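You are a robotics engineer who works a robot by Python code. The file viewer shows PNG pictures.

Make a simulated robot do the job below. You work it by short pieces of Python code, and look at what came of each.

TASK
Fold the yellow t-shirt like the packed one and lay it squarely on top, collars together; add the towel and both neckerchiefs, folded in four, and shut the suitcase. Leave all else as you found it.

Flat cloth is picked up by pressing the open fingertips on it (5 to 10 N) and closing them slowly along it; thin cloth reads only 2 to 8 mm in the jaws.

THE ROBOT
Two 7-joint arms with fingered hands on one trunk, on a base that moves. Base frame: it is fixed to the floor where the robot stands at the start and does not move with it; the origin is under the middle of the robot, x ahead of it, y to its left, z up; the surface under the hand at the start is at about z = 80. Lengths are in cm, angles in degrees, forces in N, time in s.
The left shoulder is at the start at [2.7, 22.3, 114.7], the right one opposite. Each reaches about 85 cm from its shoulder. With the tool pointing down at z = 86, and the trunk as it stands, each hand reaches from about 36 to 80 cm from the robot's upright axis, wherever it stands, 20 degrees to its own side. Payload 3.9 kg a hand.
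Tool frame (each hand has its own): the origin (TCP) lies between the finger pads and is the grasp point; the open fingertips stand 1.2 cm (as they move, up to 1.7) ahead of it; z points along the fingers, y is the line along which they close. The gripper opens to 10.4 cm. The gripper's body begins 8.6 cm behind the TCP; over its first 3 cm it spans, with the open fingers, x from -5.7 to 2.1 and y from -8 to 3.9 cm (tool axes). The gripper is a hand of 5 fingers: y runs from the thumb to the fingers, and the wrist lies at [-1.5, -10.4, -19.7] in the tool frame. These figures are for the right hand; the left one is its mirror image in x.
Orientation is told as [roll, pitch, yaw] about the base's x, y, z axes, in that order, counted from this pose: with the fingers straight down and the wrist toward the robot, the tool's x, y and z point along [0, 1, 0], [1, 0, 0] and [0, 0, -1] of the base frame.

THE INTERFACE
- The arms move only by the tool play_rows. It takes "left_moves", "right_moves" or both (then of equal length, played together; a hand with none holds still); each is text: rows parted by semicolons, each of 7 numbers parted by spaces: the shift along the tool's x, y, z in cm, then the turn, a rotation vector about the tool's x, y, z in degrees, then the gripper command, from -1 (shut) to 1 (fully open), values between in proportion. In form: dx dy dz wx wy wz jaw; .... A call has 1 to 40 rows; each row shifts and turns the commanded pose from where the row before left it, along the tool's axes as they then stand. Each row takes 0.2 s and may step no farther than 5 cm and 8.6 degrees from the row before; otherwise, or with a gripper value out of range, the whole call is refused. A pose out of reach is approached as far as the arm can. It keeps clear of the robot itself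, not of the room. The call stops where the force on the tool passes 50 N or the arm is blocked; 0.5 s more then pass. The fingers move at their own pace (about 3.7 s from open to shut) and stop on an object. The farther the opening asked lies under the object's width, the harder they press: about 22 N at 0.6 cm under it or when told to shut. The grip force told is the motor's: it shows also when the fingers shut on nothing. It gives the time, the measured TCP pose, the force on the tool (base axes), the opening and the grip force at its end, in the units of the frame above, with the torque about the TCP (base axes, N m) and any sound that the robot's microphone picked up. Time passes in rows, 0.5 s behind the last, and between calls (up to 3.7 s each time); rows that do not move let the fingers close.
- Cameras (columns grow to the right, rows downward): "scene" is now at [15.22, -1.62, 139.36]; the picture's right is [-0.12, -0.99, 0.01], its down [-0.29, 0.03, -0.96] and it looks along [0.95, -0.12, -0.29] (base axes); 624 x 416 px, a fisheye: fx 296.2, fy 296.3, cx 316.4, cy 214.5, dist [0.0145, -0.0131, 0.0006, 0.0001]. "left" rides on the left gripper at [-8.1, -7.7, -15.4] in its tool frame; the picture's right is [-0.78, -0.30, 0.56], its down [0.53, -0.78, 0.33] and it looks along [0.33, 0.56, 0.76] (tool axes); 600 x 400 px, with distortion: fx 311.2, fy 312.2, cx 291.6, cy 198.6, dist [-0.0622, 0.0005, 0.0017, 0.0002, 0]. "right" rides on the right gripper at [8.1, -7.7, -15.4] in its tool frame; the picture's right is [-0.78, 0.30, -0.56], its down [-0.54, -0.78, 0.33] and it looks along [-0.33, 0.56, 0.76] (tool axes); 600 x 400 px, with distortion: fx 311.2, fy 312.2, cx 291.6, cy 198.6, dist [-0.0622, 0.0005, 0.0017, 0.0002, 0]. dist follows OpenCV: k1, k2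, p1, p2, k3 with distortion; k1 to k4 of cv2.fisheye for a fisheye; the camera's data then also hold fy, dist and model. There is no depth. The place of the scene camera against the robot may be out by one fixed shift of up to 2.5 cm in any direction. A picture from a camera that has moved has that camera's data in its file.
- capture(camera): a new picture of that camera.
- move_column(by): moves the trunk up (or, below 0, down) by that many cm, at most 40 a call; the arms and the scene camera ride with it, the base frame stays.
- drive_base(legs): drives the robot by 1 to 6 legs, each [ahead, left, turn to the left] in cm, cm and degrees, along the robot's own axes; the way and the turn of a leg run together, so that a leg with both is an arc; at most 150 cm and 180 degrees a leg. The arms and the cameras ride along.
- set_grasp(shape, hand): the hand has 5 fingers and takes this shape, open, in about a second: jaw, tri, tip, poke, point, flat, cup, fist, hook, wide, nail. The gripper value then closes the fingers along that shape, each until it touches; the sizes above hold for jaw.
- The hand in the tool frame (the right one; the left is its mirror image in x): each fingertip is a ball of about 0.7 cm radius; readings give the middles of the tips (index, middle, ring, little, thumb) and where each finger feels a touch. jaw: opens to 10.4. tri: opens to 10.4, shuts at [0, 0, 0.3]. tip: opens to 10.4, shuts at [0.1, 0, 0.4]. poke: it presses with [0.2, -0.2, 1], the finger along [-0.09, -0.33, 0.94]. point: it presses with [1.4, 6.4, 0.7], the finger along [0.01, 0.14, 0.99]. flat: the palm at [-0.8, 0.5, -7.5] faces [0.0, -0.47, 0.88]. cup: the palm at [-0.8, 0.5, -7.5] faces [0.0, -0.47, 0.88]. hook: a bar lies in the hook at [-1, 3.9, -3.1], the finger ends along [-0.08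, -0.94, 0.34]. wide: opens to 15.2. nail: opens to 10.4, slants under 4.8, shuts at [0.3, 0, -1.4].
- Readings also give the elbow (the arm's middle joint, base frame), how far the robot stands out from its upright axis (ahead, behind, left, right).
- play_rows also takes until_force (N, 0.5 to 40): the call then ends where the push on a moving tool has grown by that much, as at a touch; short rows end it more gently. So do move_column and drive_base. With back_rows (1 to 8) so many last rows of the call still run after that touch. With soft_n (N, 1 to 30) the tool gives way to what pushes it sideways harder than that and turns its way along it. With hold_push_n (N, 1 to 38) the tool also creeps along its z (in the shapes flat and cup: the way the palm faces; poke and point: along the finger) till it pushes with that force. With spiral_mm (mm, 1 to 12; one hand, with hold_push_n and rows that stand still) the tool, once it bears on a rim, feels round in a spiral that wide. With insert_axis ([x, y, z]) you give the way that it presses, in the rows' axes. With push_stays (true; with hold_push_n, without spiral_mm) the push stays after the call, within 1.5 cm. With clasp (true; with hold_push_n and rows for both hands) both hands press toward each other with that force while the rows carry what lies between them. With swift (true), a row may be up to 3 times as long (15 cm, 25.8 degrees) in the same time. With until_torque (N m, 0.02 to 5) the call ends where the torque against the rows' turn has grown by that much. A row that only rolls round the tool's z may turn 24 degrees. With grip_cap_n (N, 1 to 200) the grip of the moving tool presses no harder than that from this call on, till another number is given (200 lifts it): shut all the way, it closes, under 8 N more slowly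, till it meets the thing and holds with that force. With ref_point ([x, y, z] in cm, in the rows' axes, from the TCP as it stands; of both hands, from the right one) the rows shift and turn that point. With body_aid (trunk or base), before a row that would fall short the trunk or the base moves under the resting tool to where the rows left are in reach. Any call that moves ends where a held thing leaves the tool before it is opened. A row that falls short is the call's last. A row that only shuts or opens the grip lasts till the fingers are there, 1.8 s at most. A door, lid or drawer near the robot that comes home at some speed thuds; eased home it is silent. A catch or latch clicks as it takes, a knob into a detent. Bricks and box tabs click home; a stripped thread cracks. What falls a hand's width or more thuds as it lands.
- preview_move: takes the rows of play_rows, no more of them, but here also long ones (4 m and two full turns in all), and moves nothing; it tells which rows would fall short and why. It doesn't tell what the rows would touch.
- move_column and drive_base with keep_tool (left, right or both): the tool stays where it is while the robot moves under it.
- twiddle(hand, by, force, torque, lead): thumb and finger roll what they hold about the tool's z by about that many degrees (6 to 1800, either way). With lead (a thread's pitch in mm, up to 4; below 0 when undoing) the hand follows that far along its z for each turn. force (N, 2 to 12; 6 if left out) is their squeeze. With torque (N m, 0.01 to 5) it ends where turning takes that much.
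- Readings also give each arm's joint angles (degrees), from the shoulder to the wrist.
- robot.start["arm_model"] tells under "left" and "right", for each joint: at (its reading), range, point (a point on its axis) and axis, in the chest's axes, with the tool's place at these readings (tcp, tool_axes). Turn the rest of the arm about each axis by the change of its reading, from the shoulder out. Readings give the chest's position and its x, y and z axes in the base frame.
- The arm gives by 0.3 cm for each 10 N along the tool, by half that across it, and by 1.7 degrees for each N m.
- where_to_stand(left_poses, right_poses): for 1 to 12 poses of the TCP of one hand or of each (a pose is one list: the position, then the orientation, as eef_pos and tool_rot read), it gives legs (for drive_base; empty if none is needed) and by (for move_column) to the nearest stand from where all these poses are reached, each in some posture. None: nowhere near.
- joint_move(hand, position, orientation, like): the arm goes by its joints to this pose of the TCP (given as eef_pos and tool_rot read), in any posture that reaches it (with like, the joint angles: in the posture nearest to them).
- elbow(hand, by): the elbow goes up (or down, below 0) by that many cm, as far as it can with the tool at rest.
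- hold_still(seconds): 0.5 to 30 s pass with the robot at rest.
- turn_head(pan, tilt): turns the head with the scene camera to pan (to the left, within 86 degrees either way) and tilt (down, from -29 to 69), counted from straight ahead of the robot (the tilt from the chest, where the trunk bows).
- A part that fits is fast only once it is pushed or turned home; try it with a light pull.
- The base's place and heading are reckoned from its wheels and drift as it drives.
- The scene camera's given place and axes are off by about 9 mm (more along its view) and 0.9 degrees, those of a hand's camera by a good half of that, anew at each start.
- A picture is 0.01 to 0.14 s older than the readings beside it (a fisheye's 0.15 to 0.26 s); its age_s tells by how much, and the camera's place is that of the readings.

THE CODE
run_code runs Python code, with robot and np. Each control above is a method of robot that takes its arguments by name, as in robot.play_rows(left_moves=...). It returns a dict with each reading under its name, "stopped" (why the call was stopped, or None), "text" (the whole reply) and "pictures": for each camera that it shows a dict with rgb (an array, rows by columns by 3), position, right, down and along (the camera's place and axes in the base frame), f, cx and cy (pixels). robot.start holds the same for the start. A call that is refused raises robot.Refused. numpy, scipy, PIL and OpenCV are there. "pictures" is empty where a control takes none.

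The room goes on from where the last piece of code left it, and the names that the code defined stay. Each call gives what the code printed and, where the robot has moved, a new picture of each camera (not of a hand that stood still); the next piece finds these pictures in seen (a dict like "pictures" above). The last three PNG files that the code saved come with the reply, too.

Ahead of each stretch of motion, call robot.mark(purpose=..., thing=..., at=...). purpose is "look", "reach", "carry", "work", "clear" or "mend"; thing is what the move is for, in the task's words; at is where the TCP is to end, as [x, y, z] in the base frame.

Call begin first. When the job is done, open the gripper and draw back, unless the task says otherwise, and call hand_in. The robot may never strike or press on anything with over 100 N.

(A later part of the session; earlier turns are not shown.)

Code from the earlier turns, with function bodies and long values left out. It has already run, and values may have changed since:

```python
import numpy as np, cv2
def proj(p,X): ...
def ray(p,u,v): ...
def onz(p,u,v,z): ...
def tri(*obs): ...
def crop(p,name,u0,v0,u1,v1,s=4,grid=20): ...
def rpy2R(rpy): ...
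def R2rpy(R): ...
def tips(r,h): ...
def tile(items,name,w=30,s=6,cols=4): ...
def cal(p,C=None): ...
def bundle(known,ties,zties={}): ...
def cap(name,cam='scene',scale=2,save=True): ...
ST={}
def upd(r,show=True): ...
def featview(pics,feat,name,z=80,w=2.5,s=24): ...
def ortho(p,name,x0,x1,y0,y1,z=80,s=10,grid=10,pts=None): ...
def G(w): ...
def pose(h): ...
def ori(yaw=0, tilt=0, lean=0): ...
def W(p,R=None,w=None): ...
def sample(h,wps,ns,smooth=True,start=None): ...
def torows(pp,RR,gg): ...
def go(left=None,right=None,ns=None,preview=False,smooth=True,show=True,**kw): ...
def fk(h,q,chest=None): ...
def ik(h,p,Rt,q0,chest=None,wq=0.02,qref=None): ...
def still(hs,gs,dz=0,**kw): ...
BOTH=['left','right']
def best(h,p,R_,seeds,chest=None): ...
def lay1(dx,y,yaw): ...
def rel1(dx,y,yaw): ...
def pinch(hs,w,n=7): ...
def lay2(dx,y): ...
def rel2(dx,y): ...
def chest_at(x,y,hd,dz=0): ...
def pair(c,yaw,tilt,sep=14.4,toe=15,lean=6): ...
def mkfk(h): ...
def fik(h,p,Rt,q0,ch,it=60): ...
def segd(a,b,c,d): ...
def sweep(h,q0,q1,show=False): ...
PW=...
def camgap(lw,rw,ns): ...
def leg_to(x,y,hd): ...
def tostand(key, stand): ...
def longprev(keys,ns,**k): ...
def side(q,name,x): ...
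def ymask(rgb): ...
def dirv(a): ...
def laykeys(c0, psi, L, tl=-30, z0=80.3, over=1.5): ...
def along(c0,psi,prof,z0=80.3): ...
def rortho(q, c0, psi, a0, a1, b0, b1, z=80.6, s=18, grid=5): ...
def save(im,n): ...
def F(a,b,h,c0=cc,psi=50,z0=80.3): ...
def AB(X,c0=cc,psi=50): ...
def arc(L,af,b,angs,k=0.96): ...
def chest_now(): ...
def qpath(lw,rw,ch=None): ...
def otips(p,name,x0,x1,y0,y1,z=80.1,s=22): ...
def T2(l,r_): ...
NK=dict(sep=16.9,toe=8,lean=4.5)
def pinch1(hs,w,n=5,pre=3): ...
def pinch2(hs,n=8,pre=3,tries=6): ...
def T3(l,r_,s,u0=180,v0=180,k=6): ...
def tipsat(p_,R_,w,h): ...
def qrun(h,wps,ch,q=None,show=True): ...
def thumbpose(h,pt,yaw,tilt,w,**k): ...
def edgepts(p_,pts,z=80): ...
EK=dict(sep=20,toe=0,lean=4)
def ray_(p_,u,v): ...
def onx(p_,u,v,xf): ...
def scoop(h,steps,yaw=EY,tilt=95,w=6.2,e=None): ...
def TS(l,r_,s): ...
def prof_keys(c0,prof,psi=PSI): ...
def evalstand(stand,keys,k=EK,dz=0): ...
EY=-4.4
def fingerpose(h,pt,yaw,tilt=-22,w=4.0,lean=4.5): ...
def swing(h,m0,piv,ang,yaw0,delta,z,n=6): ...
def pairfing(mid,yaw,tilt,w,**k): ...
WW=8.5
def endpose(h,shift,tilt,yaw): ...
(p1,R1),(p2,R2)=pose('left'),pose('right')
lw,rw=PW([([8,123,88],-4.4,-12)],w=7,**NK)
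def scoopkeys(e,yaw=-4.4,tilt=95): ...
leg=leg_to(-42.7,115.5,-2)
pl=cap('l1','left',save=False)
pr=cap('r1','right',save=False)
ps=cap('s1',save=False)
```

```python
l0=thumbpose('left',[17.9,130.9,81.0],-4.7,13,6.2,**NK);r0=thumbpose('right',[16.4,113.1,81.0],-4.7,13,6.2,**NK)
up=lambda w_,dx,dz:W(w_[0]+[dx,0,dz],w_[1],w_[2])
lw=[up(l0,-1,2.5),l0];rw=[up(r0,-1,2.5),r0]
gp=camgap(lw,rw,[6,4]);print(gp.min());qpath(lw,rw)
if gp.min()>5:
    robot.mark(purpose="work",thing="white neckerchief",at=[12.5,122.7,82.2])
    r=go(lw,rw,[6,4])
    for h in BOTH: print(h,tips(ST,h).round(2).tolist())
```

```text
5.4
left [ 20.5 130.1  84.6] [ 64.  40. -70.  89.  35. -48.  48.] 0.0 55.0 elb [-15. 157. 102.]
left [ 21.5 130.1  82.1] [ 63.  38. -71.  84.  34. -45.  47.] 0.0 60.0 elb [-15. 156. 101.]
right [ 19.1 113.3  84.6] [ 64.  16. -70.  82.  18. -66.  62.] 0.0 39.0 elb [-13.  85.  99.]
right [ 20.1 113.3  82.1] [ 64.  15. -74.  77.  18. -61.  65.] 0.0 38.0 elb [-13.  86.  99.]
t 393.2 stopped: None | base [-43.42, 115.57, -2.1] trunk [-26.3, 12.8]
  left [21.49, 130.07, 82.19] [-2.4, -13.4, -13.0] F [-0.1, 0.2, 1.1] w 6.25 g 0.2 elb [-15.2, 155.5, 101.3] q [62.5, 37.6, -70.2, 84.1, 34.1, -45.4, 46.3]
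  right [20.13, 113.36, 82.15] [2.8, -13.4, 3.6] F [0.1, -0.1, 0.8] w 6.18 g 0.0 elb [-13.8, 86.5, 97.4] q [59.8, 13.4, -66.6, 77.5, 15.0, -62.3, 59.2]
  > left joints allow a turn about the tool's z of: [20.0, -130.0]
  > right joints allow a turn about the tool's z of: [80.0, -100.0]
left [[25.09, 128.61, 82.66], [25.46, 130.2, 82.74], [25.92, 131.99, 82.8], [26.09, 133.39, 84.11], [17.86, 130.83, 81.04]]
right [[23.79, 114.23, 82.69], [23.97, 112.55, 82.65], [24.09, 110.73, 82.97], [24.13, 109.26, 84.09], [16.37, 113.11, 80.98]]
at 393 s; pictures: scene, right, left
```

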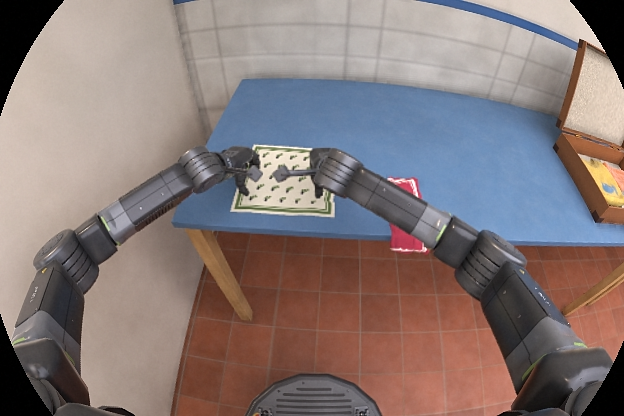

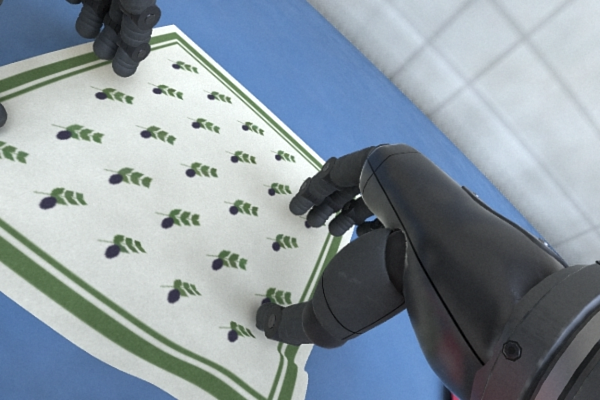

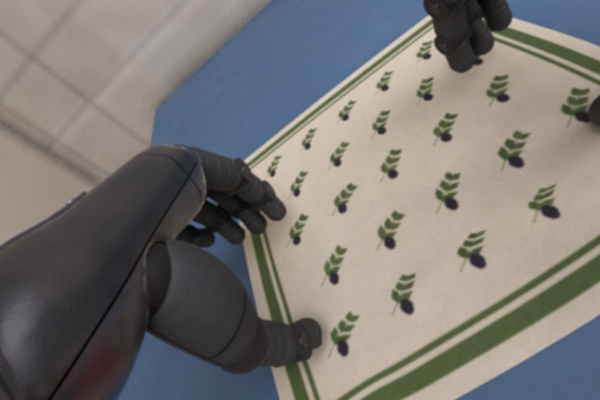

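```python
(p1,R1),(p2,R2)=pose('left'),pose('right')
dz=np.array([0,0,-0.16])
r=go([W(p1+dz,R1),W(p1+dz+[-8.7,0.7,0],R1)],[W(p2+dz,R2),W(p2+dz+[-8.8,0.7,0],R2)],[2,11])
for h in BOTH: print(h,tips(ST,h).round(2).tolist())
(p1,R1),(p2,R2)=pose('left'),pose('right')
r=go([W(p1+[-0.3,0,3.5],R1)],[W(p2+[-0.3,0,3.5],R2)],[3],show=False)
pl=cap('l1','left',save=False);pr=cap('r1','right',save=False);ps=cap('s1',save=False)
otips(pl,'o_l',-3,35,102,142,s=18);otips(pr,'o_r',-3,35,102,142,s=18);otips(ps,'o_s',-3,35,82,142,s=16)
```

```text
t 396.3 stopped: None | base [-43.42, 115.57, -2.1] trunk [-26.3, 12.8]
  left [12.88, 130.72, 82.18] [-2.4, -13.5, -13.0] F [0.6, 0.2, 6.0] w 6.25 g 0.0 elb [-19.7, 160.0, 100.6] q [55.3, 47.3, -68.8, 105.1, 25.2, -52.5, 56.8]
  right [11.31, 114.02, 82.13] [2.8, -13.4, 3.6] F [1.3, -0.1, 5.0] w 6.23 g 0.0 elb [-16.6, 83.7, 94.8] q [53.2, 18.7, -68.3, 98.1, 9.0, -74.6, 66.0]
  > left joints allow a turn about the tool's z of: [30.0, -90.0]
  > right joints allow a turn about the tool's z of: [80.0, -210.0]
left [[16.48, 129.26, 82.65], [16.85, 130.85, 82.74], [17.31, 132.64, 82.79], [17.48, 134.04, 84.11], [9.12, 131.68, 81.02]]
right [[14.97, 114.89, 82.67], [15.15, 113.21, 82.63], [15.27, 111.39, 82.95], [15.31, 109.92, 84.07], [7.55, 113.77, 80.96]]
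at 398 s; pictures: scene, right, left, o_l.png, o_r.png, o_s.png
```

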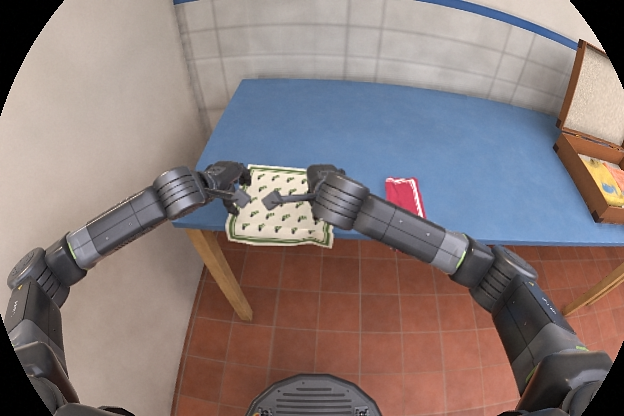

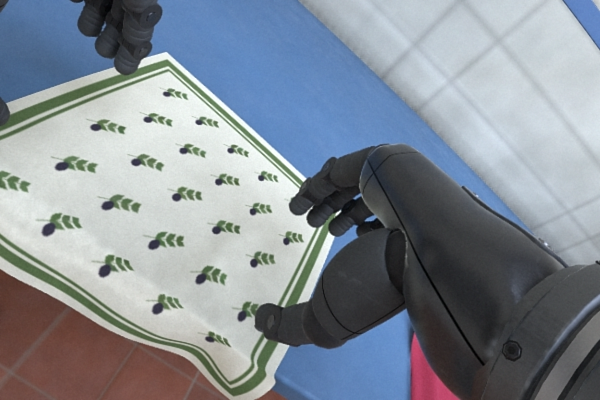

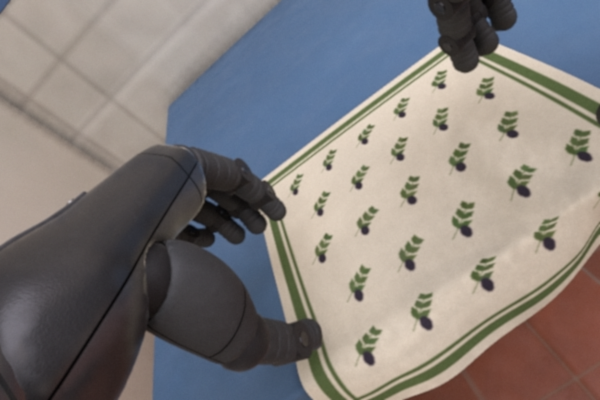

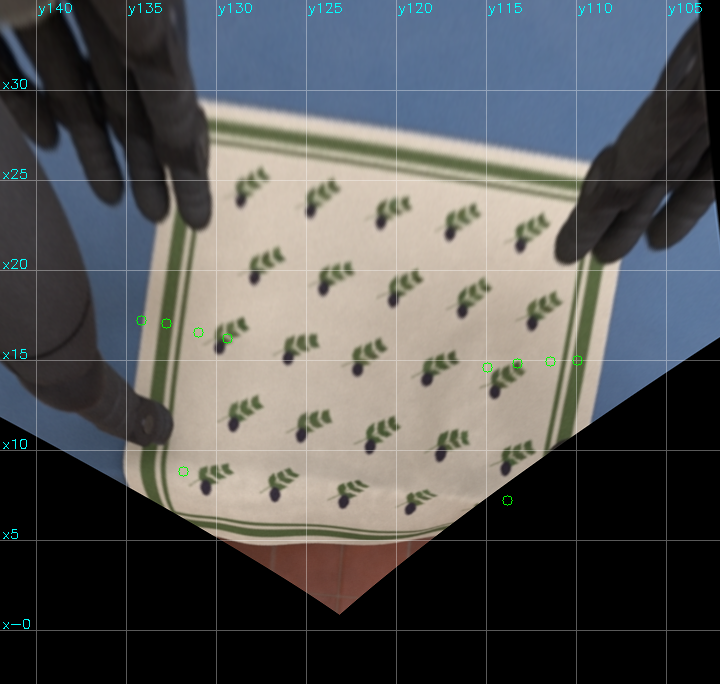

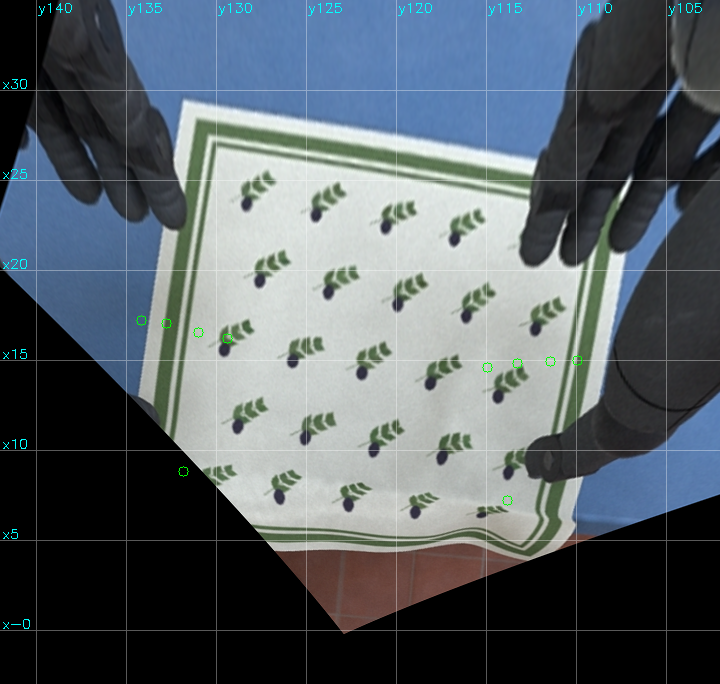

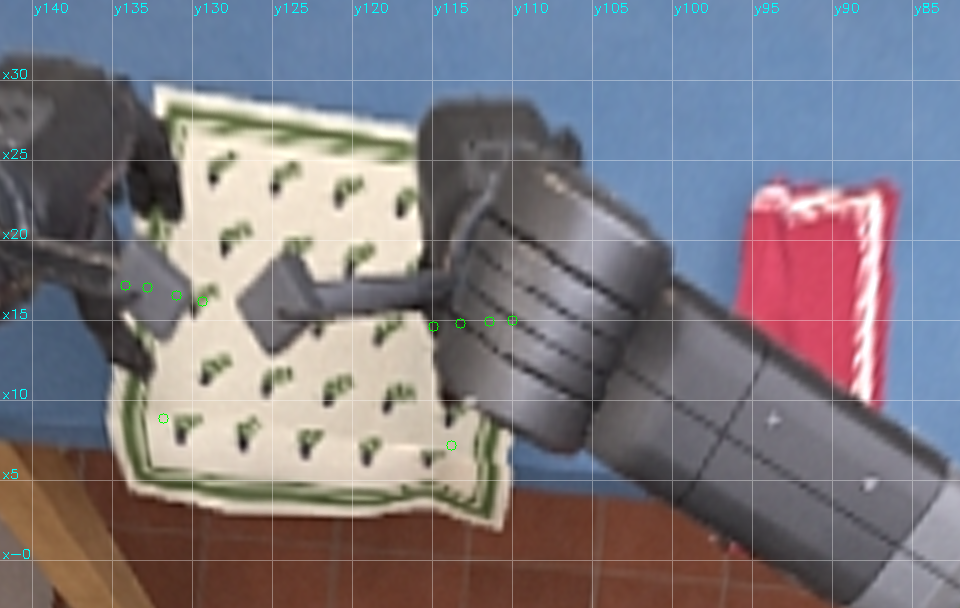

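```python
keys=[([8.5,122.7,87],-4,35),([4,122.8,85.3],-4,60),([2,122.9,81.5],EY,81),([2.2,123.0,78.3],EY,95)]
lw,rw=PW(keys,w=6.2,**EK)
qpath(lw,rw);t=go(lw,rw,[4,4,4,4],preview=True)['text']
if 'every row is in reach' in t and camgap(lw,rw,[4,4,4,4]).min()>5:
    robot.mark(purpose="reach",thing="white neckerchief",at=[2.2,123,78.3])
    r=go(lw,rw,[4,4,4,4])
    pl=cap('l1','left');pr=cap('r1','right');ps=cap('s1',save=False)
    crop(ps,'s1c',200,160,360,300,7)
    for h in BOTH: print(h,tips(ST,h).round(1).tolist())
```

```text
left [  9.2 132.7  87. ] [ 38.  54. -61. 122. -13. -57.  81.] 0.0 22.0 elb [-26. 163.  98.]
left [  4.7 132.8  85.3] [ 15.  51. -58. 118. -70. -55. 110.] 0.0 26.0 elb [-33. 162.  93.]
left [  2.8 132.9  81.5] [  13.   42.  -63.   95. -107.  -71.  137.] 0.0 35.0 elb [-34. 158.  89.]
left [  3.  133.   78.3] [  18.   31.  -68.   70. -118.  -89.  150.] 0.0 22.0 elb [-31. 153.  87.]
right [  7.8 112.7  87. ] [ 42.  21. -69. 113. -24. -82.  75.] 0.0 31.0 elb [-21.  83.  91.]
right [  3.3 112.8  85.3] [ 26.  21. -74. 108. -69. -73.  90.] 0.0 36.0 elb [-29.  83.  86.]
right [  1.2 112.9  81.5] [  18.   16.  -73.   85. -105.  -77.  116.] 0.0 38.0 elb [-32.  86.  84.]
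right [  1.4 113.   78.3] [  19.    7.  -70.   59. -122.  -90.  133.] 0.0 25.0 elb [-32.  91.  83.]
every row is in reach
left fingertips at the last pose, as now bent (base frame): [[2.9, 132.2, 82.1], [3.2, 133.9, 82.1], [3.1, 135.6, 82.2], [2.0, 137.3, 82.2], [3.6, 132.8, 74.3]]
right fingertips at the last pose, as now bent (base frame): [[1.6, 113.7, 82.1], [1.5, 112.0, 82.1], [1.1, 110.3, 82.2], [-0.1, 108.8, 82.3], [2.2, 113.0, 74.3]]
t 402.1 stopped: None | base [-43.42, 115.57, -2.1] trunk [-26.3, 12.8]
  left [2.96, 132.94, 78.22] [176.6, -84.8, 174.8] F [-0.2, -0.6, 0.0] w 6.47 g 0.1 elb [-30.7, 153.0, 86.9] q [18.6, 31.4, -68.9, 69.0, -117.9, -90.0, 150.2]
  right [1.49, 113.03, 78.26] [-174.7, -84.9, 174.0] F [0.4, -0.3, 3.3] w 6.27 g 0.2 elb [-25.9, 90.0, 85.7] q [31.4, 8.3, -94.9, 58.4, -99.3, -102.2, 128.6]
  > left joints allow a turn about the tool's z of: [110.0, -30.0]
  > right joints allow a turn about the tool's z of: [50.0, -240.0]
left [[3.0, 132.3, 82.1], [3.1, 133.9, 82.1], [3.2, 135.8, 82.2], [2.1, 137.3, 82.2], [3.6, 133.0, 74.2]]
right [[1.5, 113.7, 82.0], [1.5, 112.0, 82.1], [1.1, 110.2, 82.1], [-0.1, 108.8, 82.3], [2.2, 113.0, 74.3]]
at 402 s; pictures: scene, right, left, l1.png, r1.png, s1c.png
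```

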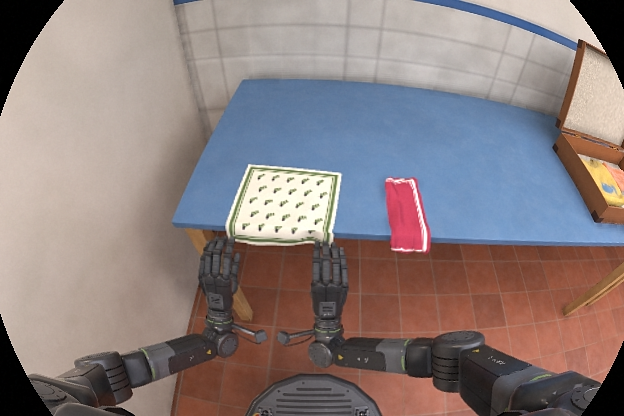

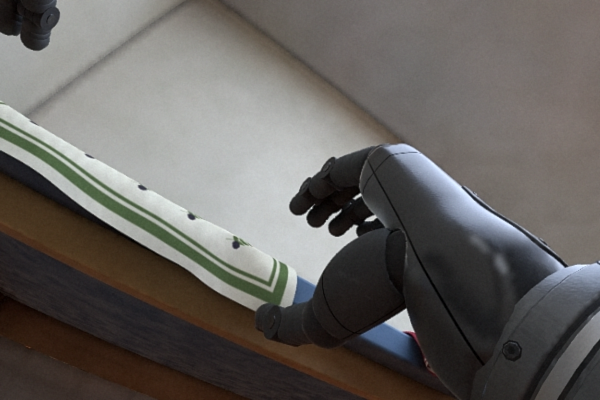

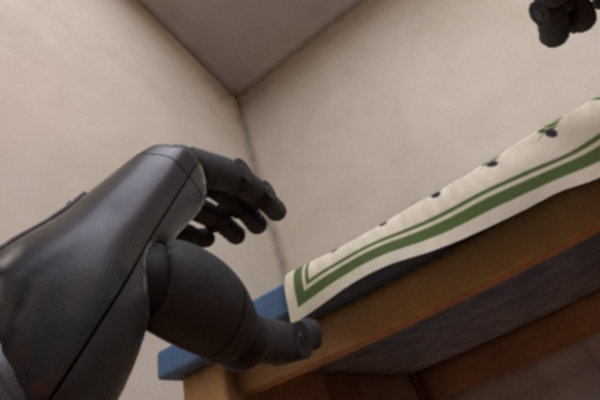

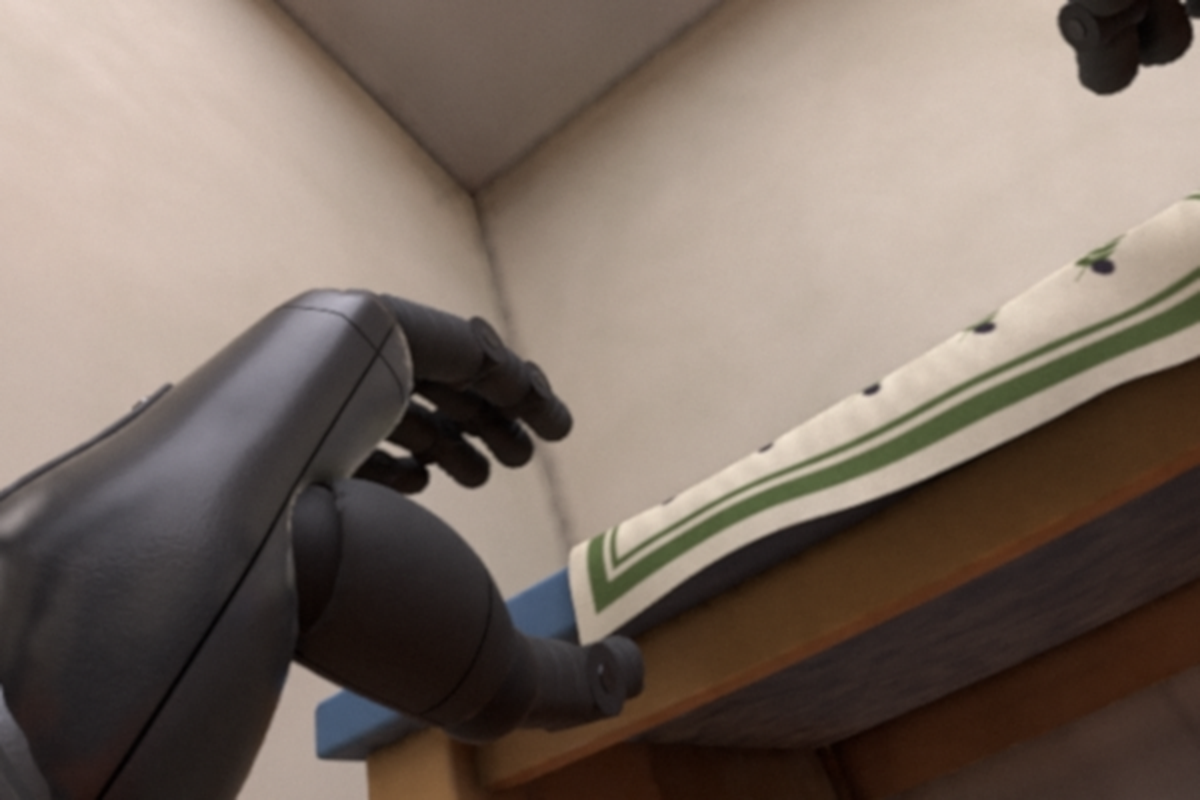

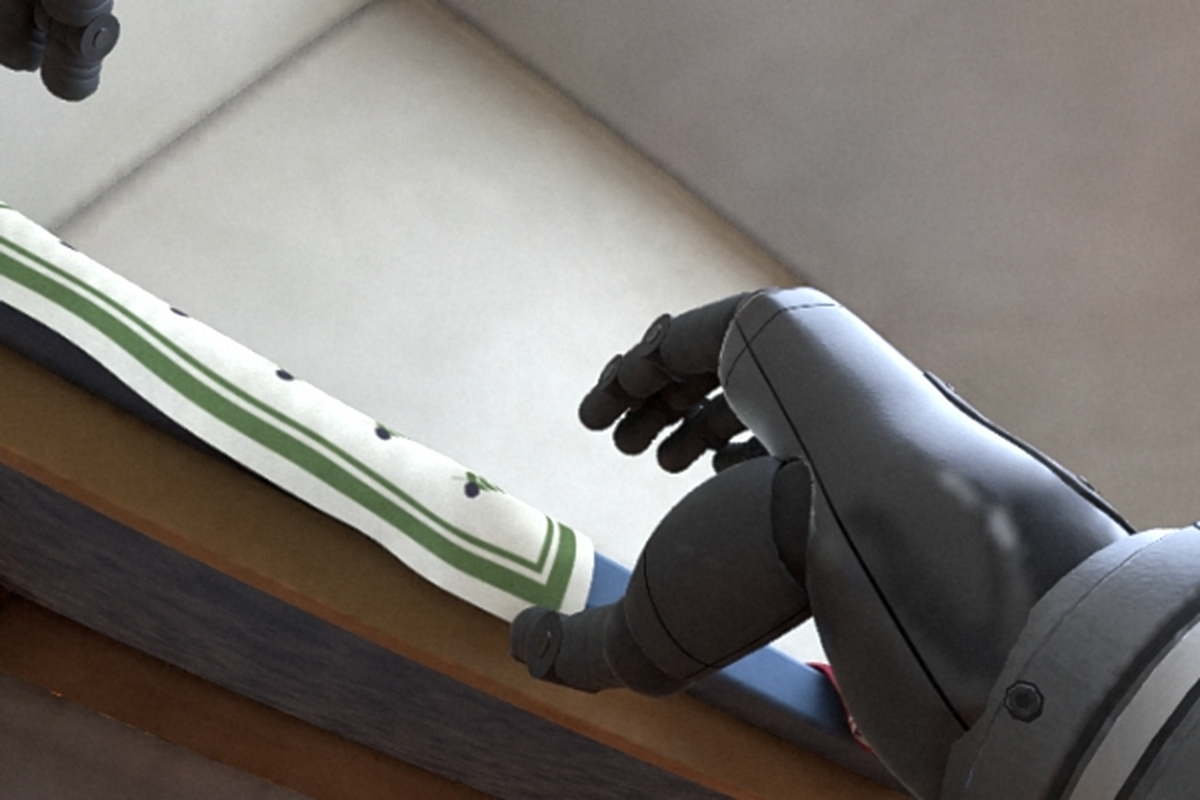

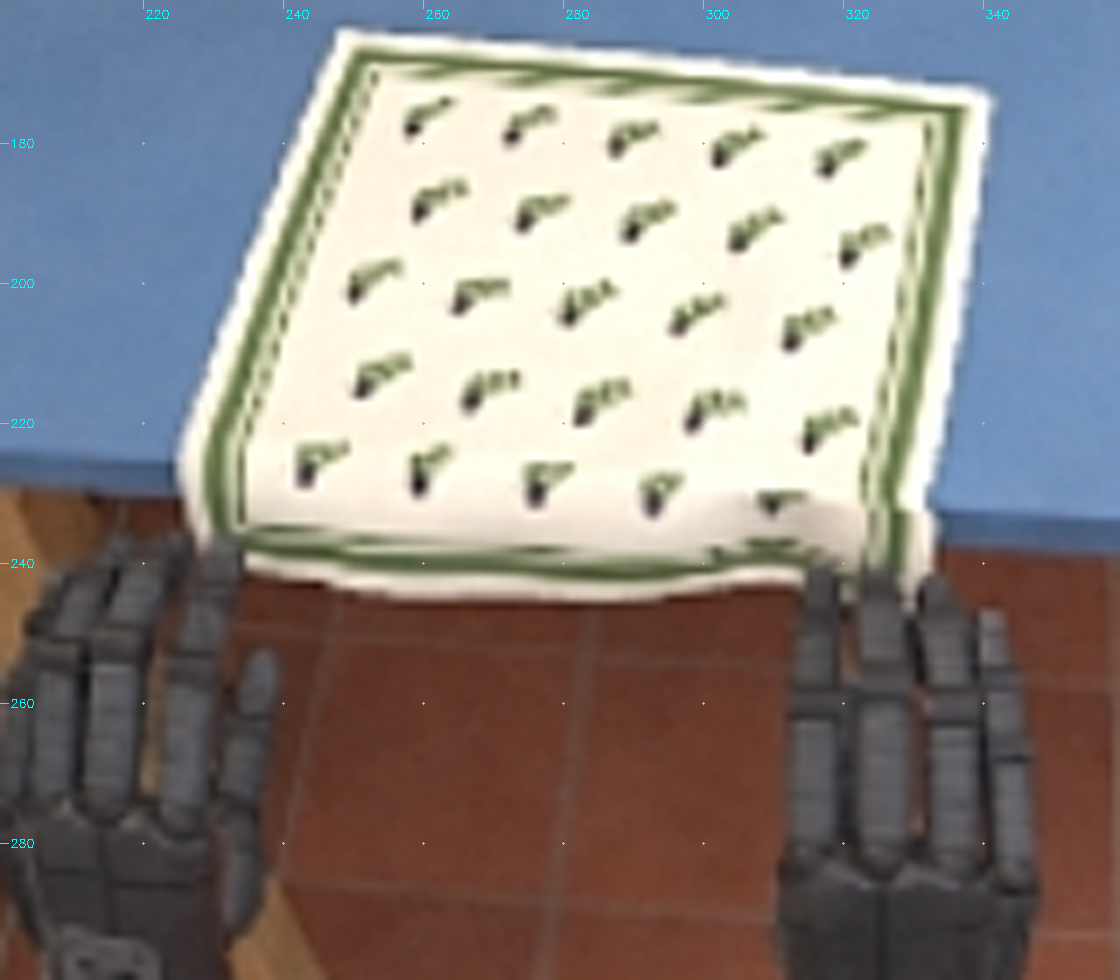

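```python
for nm,p_,pts in (('R top edge',pr,[(598,554),(625,569),(780,652)]),('L top edge',pl,[(512,602),(560,574),(322,703)])):
    print(nm,[onz(cal(p_),u/2,v/2,80)[:2].round(2).tolist() for u,v in pts])
print('scene',[onz(cal(ps),200+u/7-.5,160+v/7-.5,80)[:2].round(2).tolist() for u,v in [(20,453),(160,462),(950,513),(1100,520)]])
for off in (1.5,2.5):
    xf=lambda y:6.3+(y-113.3)*0.077-off
    print(off,'R bottom',[onx(pr,u/2,v/2,xf) for u,v in [(370,538),(420,577),(505,618)]])
    print(off,'L bottom',[onx(pl,u/2,v/2,xf) for u,v in [(583,645),(640,612),(750,545)]])
print(TS((597,612),None,None) if 0 else T3((597,612),None,(213,540),200,160,7))
```

```text
R top edge [[6.22, 109.16], [6.13, 107.78], [5.35, 98.98]]
L top edge [[8.87, 138.36], [8.5, 135.9], [9.86, 149.53]]
scene [[8.89, 141.21], [8.44, 135.98], [5.88, 109.53], [5.47, 104.67]]
1.5 R bottom [[5.15, 117.8, 75.82], [5.0, 115.91, 75.44], [4.76, 112.84, 75.46]]
1.5 L bottom [[6.46, 134.84, 76.43], [6.29, 132.63, 76.57], [5.98, 128.64, 76.9]]
2.5 R bottom [[4.16, 118.0, 75.45], [4.02, 116.21, 75.09], [3.8, 113.3, 75.12]]
2.5 L bottom [[5.42, 134.4, 76.06], [5.26, 132.31, 76.2], [4.97, 128.54, 76.51]]
(array([  7.  , 134.39,  77.45]), [array([-1.4,  0.5]), array([ 0.4, -0.2])])
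at 402 s; pictures: none, as the robot has not moved
```

```python
EX={'left':(8.25,132.7),'right':(6.4,112.6)}
lw=scoop('left',[(-2.5,74.5),(1.2,74.5),(1.0,75.6),(-0.3,76.1),(-1.5,76.5)])
rw=scoop('right',[(-3.2,73.8),(1.2,73.8),(1.0,75.0),(-0.3,75.9),(-1.5,76.5)])
t=go(lw,rw,[2,4,3,3,3],preview=True)['text']
if 'every row is in reach' in t:
    robot.mark(purpose="reach",thing="white neckerchief",at=[5.2,122.8,80.3])
    r=go(lw,rw,[2,4,3,3,3],until_force=6)
    pl=cap('l1','left');pr=cap('r1','right')
```

```text
every row is in reach
left fingertips at the last pose, as now bent (base frame): [[6.2, 132.2, 84.2], [6.4, 133.8, 84.2], [6.3, 135.6, 84.3], [5.3, 137.2, 84.4], [6.8, 132.7, 76.4]]
right fingertips at the last pose, as now bent (base frame): [[4.4, 113.4, 84.2], [4.4, 111.7, 84.2], [4.0, 110.0, 84.3], [2.7, 108.5, 84.4], [5.0, 112.7, 76.4]]
t 407.1 stopped: None | base [-43.42, 115.57, -2.1] trunk [-26.3, 12.8]
  left [6.22, 132.8, 80.31] [177.2, -85.3, 174.7] F [0.2, -0.6, -0.1] w 6.47 g 0.0 elb [-29.1, 153.2, 87.5] q [21.8, 31.8, -67.7, 70.8, -115.7, -85.4, 149.4]
  right [4.31, 112.79, 80.38] [-174.5, -85.0, 174.4] F [0.5, -0.2, 3.1] w 6.27 g 0.0 elb [-24.4, 89.1, 86.6] q [34.3, 9.7, -93.1, 61.2, -98.4, -98.4, 128.3]
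  > left joints allow a turn about the tool's z of: [160.0, -40.0]
  > right joints allow a turn about the tool's z of: [50.0, -250.0]
at 407 s; pictures: scene, right, left, l1.png, r1.png
```

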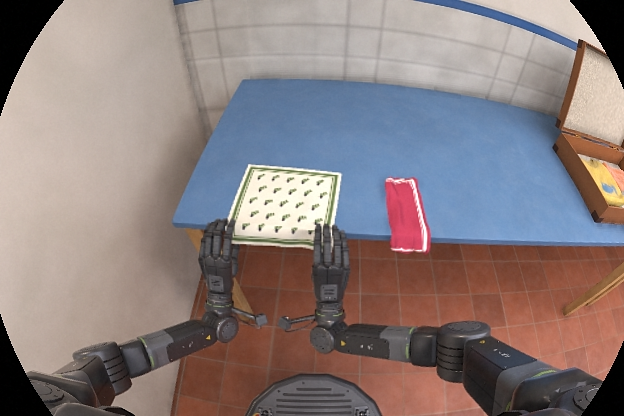

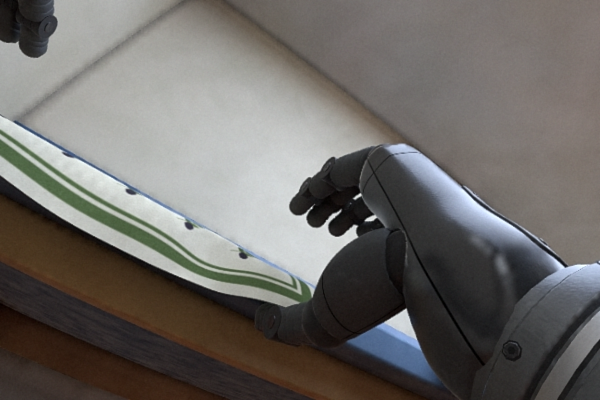

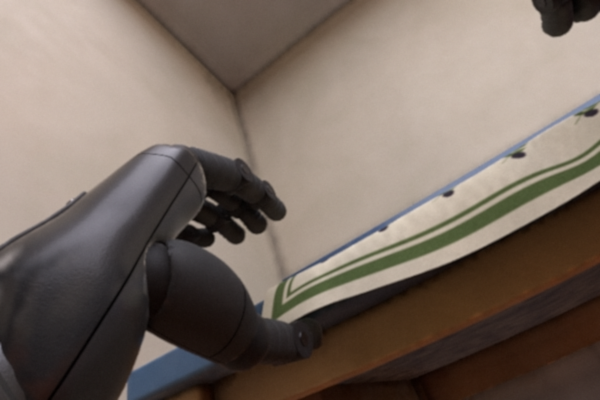

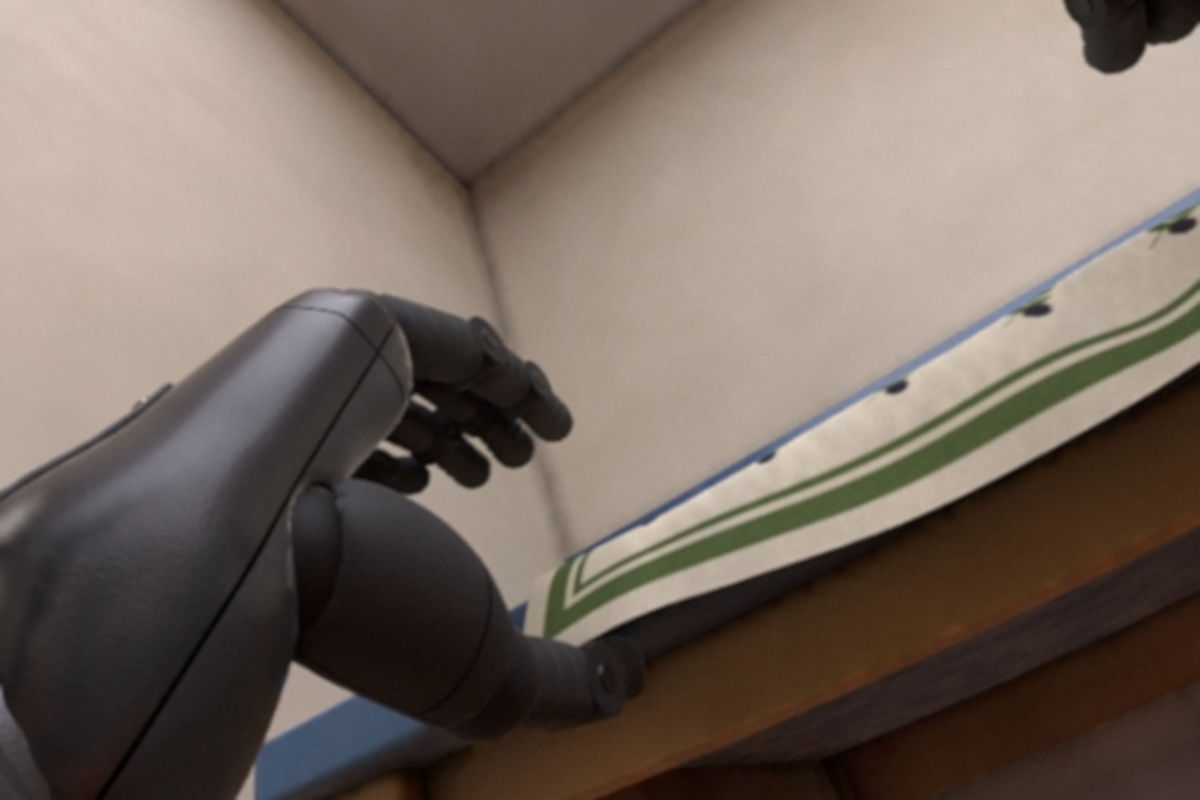

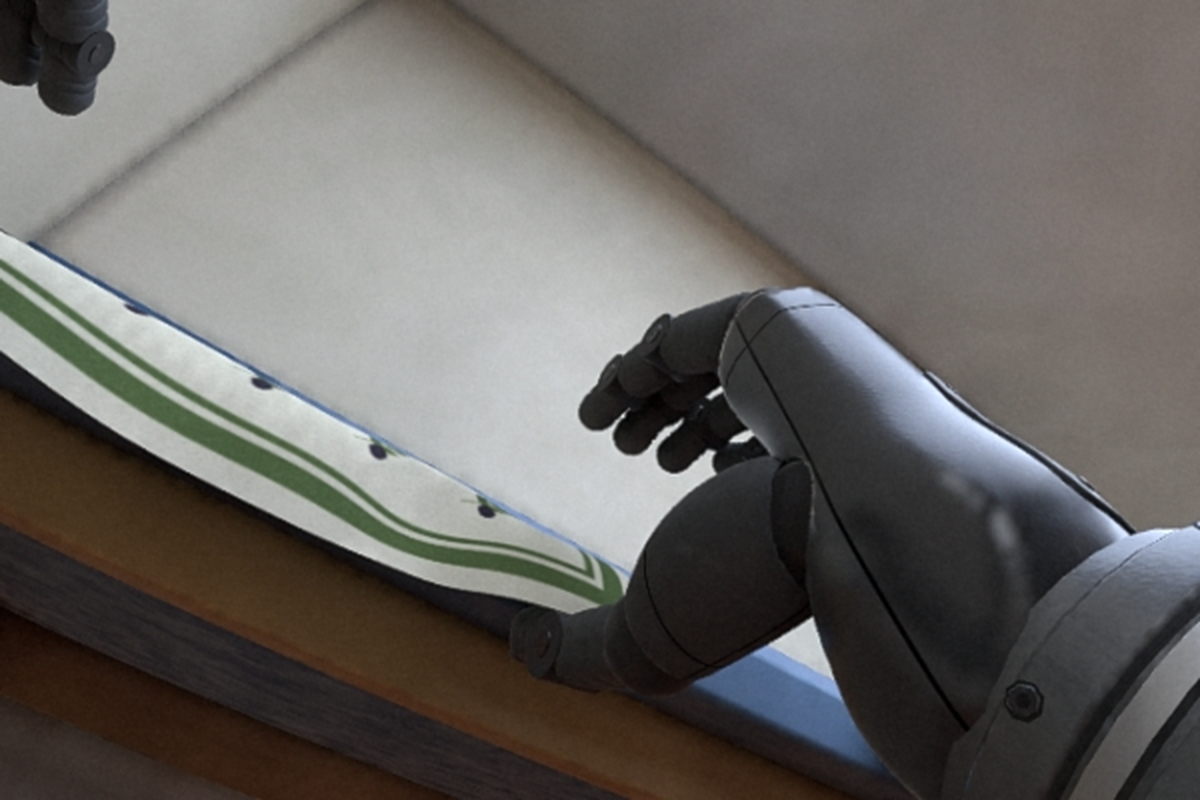

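```python
robot.mark(purpose="reach",thing="white neckerchief",at=[5.2,122.8,80.4])
r=still(BOTH,[-1,-1])
EK2=dict(sep=20.1,toe=0,lean=4)
k1=[([5.8,122.7,84],EY,88),([7,122.6,88.5],EY,77),([10,122.3,97.5],EY,60),([13.5,122,105],EY,40)]
lw,rw=PW(k1,**EK2);qpath(lw,rw)
if r['stopped'] is None:
    robot.mark(purpose="work",thing="white neckerchief",at=[13.5,122,105])
    r=go(lw,rw,[4,3,5,6])
    pl=cap('l1','left');pr=cap('r1','right');ps=cap('s1',save=False)
    crop(ps,'s1c',180,60,400,260,5)
```

```text
t 410.5 stopped: None | base [-43.42, 115.57, -2.1] trunk [-26.3, 12.8]
  left [6.25, 132.79, 80.31] [177.3, -85.3, 174.6] F [0.2, -0.9, -0.2] w 0.0 g 22.5 elb [-29.1, 153.2, 87.5] q [21.8, 31.8, -67.7, 70.7, -115.7, -85.4, 149.4]
  right [4.33, 112.78, 80.37] [-174.5, -84.9, 174.3] F [0.6, -0.2, 3.1] w 0.0 g 22.2 elb [-24.4, 89.1, 86.6] q [34.3, 9.7, -93.1, 61.1, -98.4, -98.4, 128.4]
  > left_mean force: [0.18, -0.69, -0.16]
  > right_mean force: [0.6, -0.24, 3.13]
  > left joints allow a turn about the tool's z of: [160.0, -40.0]
  > right joints allow a turn about the tool's z of: [50.0, -250.0]
left [  6.6 132.7  84. ] [  21.   39.  -66.   88. -108.  -75.  141.] 0.0 31.0 elb [-30. 157.  90.]
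left [  7.8 132.6  88.5] [ 20.  46. -59. 106. -92. -60. 126.] 0.0 38.0 elb [-31. 160.  92.]
left [ 10.8 132.3  97.5] [ 31.  51. -51. 125. -41. -52.  89.] 0.0 19.0 elb [-28. 162.  96.]
left [ 14.3 132.  105. ] [ 60.  51. -52. 123.  13. -66.  64.] 0.0 21.0 elb [-20. 162. 103.]
right [  5.  112.7  84. ] [  26.   15.  -76.   79. -105.  -81.  120.] 0.0 34.0 elb [-28.  86.  85.]
right [  6.2 112.6  88.5] [ 24.  18. -68.  97. -91. -68. 103.] 0.0 41.0 elb [-29.  85.  85.]
right [  9.2 112.3  97.5] [ 31.  15. -57. 116. -52. -67.  67.] 0.0 28.0 elb [-25.  86.  87.]
right [ 12.7 112.  105. ] [ 52.  10. -48. 115. -14. -88.  50.] 0.0 27.0 elb [-16.  89.  94.]
t 415.3 stopped: None | base [-43.42, 115.57, -2.1] trunk [-26.3, 12.8]
  left [14.13, 132.05, 105.08] [-4.2, -40.5, -4.5] F [0.2, -0.8, -0.2] w 0.0 g 21.7 elb [-19.9, 162.0, 104.2] q [61.1, 52.1, -53.9, 124.2, 12.6, -64.9, 66.0]
  right [12.73, 111.79, 104.93] [4.4, -40.2, -4.7] F [0.3, 0.3, 0.9] w 0.0 g 22.0 elb [-13.8, 84.6, 98.4] q [60.9, 16.6, -57.6, 115.7, -7.9, -90.6, 61.9]
  > left joints allow a turn about the tool's z of: [240.0, -60.0]
  > right joints allow a turn about the tool's z of: [60.0, -260.0]
at 415 s; pictures: scene, right, left, l1.png, r1.png, s1c.png
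```

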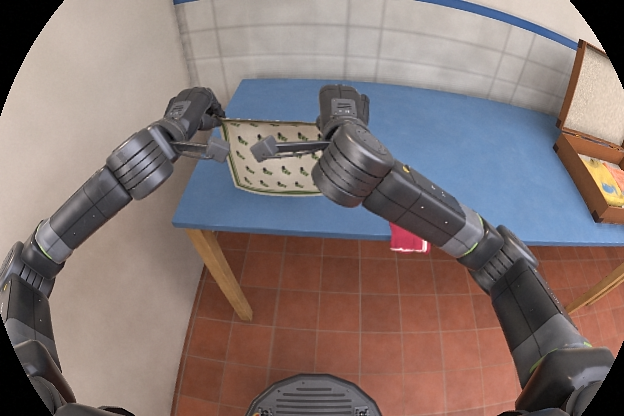

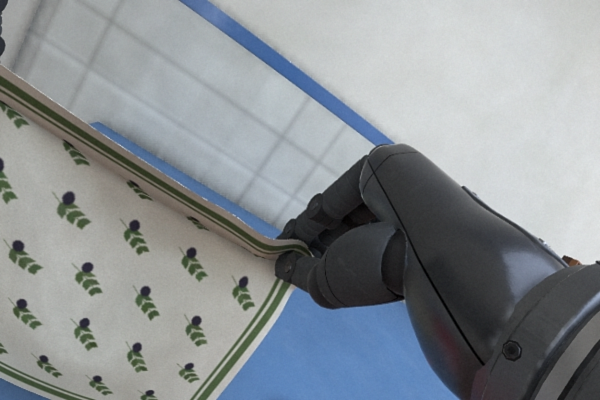

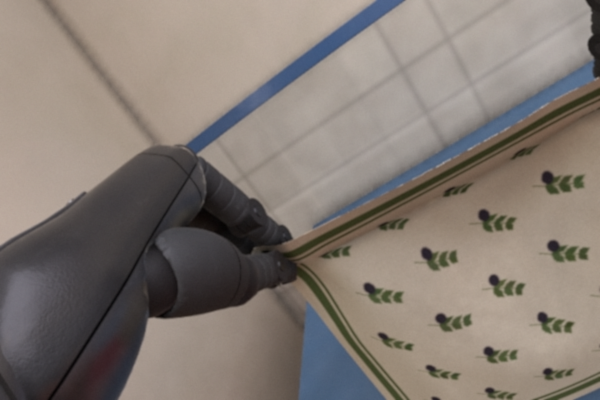

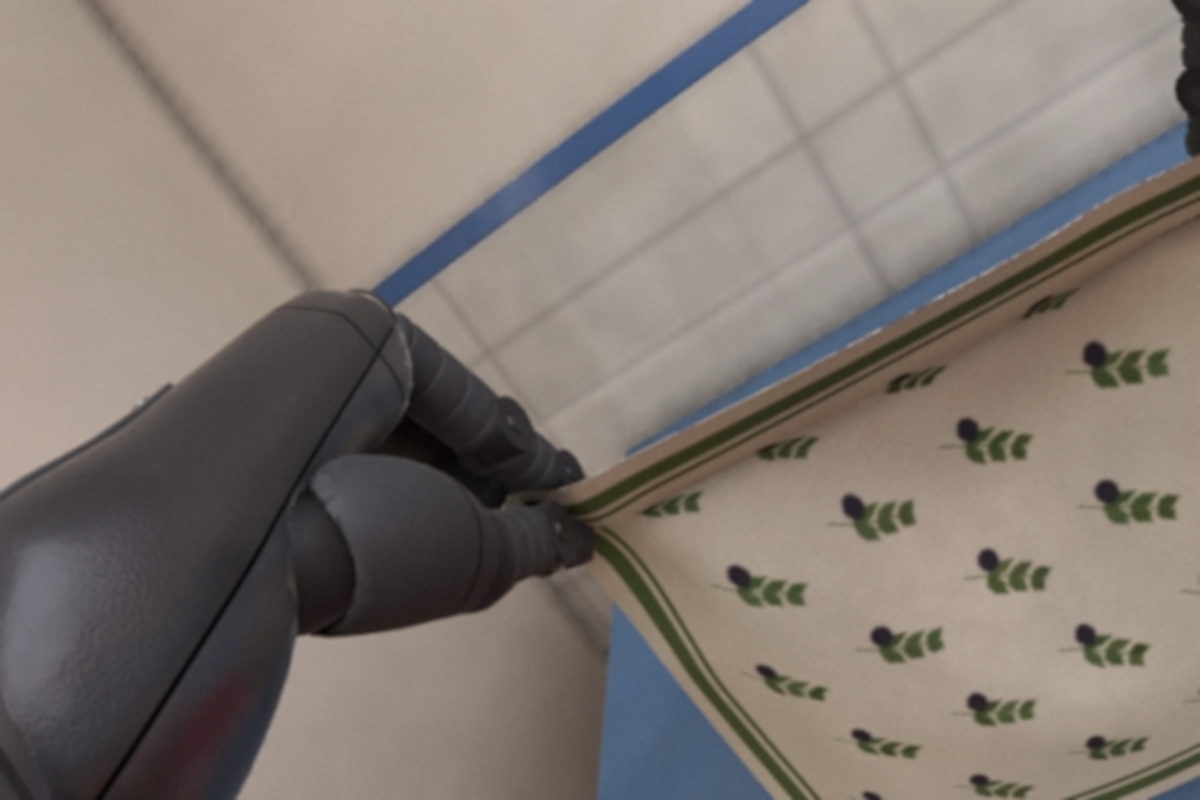

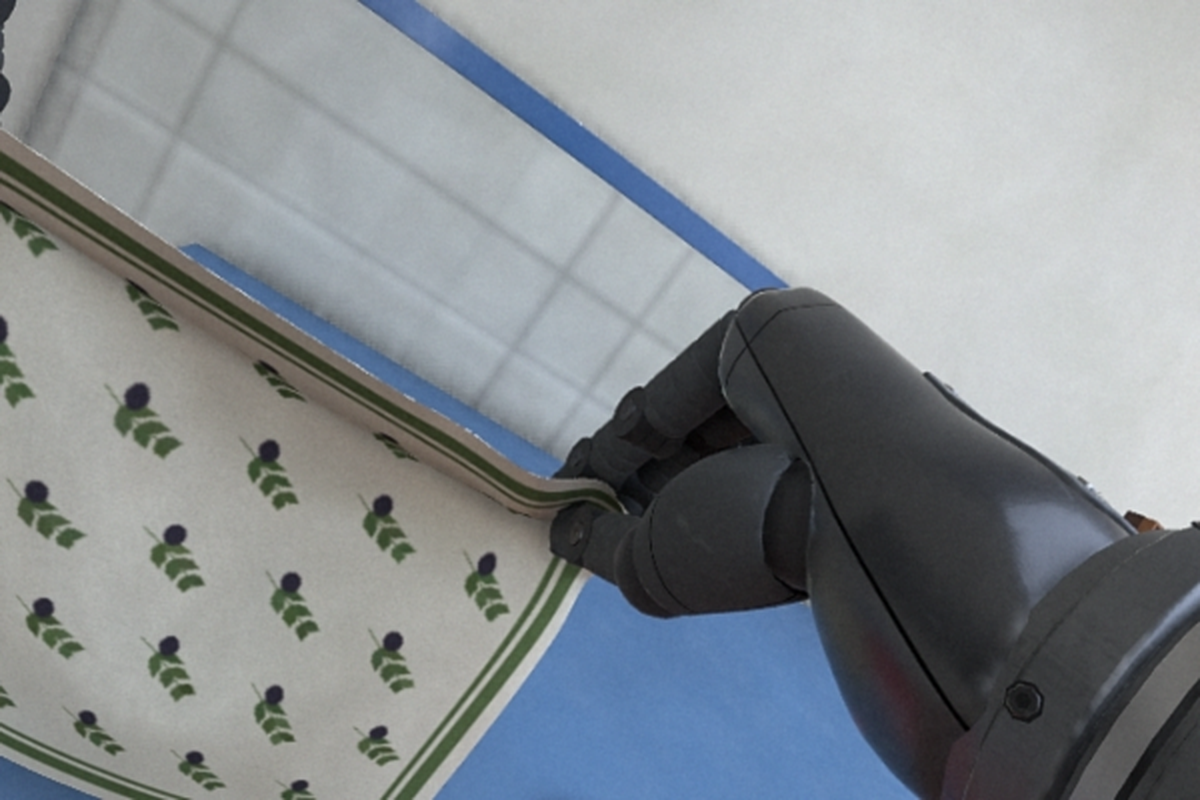

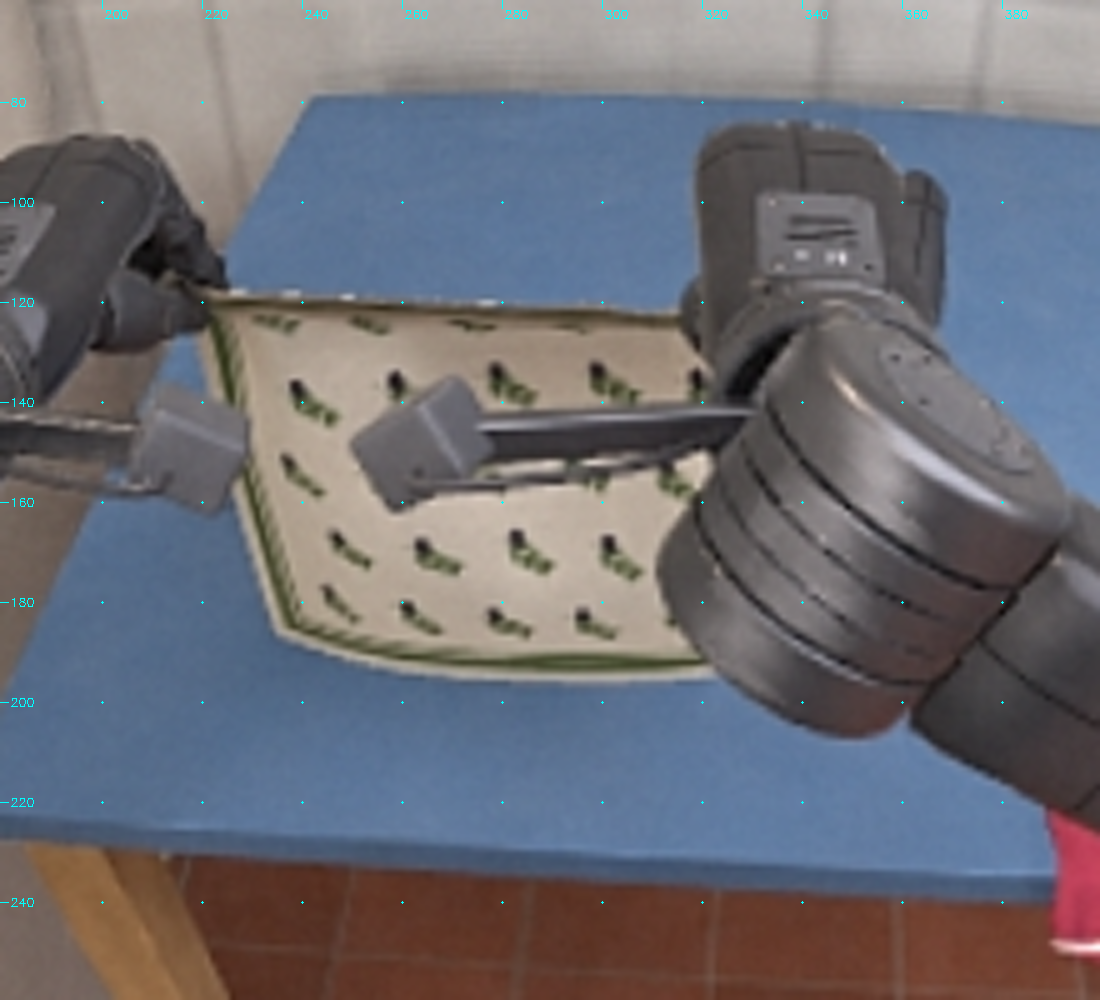

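```python
C0=[17.6,121.7]
prof=[(-3,22.7,32),(2,20.5,29),(8,15.2,31),(13.6,11,35)]
keys=prof_keys(C0,prof,EY)
lw,rw=PW(keys,**EK2)
qpath(lw,rw);ns=[4,5,6,6]
t=go(lw,rw,ns,preview=True)['text']
if 'every row is in reach' in t:
    robot.mark(purpose="work",thing="white neckerchief",at=[round(v,1) for v in keys[-1][0]])
    r=go(lw,rw,ns)
    pl=cap('l1','left');pr=cap('r1','right');ps=cap('s1',save=False)
    otips(ps,'o_s',8,42,102,142,s=22)
```

```text
left [ 15.4 132.  102.7] [ 66.  50. -57. 118.  22. -67.  63.] 0.0 26.0 elb [-18. 161. 105.]
left [ 20.4 131.6 100.5] [ 68.  45. -60. 105.  25. -61.  59.] 0.0 39.0 elb [-16. 159. 105.]
left [ 26.3 131.1  95.2] [ 66.  38. -62.  89.  18. -49.  59.] 0.0 55.0 elb [-14. 156. 103.]
left [ 31.9 130.7  91. ] [ 64.  30. -63.  71.   8. -35.  62.] 0.0 53.0 elb [-13. 152. 101.]
right [ 13.8 111.9 102.7] [ 65.  18. -60. 111.   3. -91.  65.] 0.0 24.0 elb [-13.  84. 101.]
right [ 18.8 111.5 100.5] [ 70.  18. -64.  99.   9. -82.  67.] 0.0 33.0 elb [-12.  84. 103.]
right [ 24.8 111.1  95.2] [ 70.  16. -69.  83.   4. -66.  72.] 0.0 39.0 elb [-12.  85. 102.]
right [ 30.4 110.6  91. ] [ 70.  11. -73.  65.  -3. -52.  79.] 0.0 34.0 elb [-11.  88. 102.]
every row is in reach
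left fingertips at the last pose, as now bent (base frame): [[32.6, 129.9, 90.9], [32.2, 131.9, 90.5], [32.2, 133.5, 90.8], [31.8, 135.1, 91.8], [32.0, 130.8, 90.6]]
right fingertips at the last pose, as now bent (base frame): [[31.0, 111.2, 90.9], [30.7, 109.5, 90.6], [30.2, 107.9, 90.8], [29.7, 106.3, 91.9], [29.9, 110.7, 90.4]]
t 420.3 stopped: None | base [-43.42, 115.57, -2.1] trunk [-26.3, 12.8]
  left [31.83, 130.7, 90.89] [-3.9, -34.6, -4.1] F [0.1, -0.4, 0.2] w 0.0 g 21.6 elb [-13.3, 151.2, 99.9] q [61.5, 28.7, -57.9, 71.9, 8.7, -36.2, 57.0]
  right [30.28, 110.59, 90.94] [3.8, -34.7, -4.4] F [0.3, 0.1, 0.7] w 0.0 g 21.7 elb [-12.8, 89.7, 98.1] q [61.2, 7.5, -56.8, 65.6, -9.6, -51.4, 65.8]
  > left joints allow a turn about the tool's z of: [30.0, -110.0]
  > right joints allow a turn about the tool's z of: [70.0, -50.0]
at 421 s; pictures: scene, right, left, l1.png, r1.png, o_s.png
```

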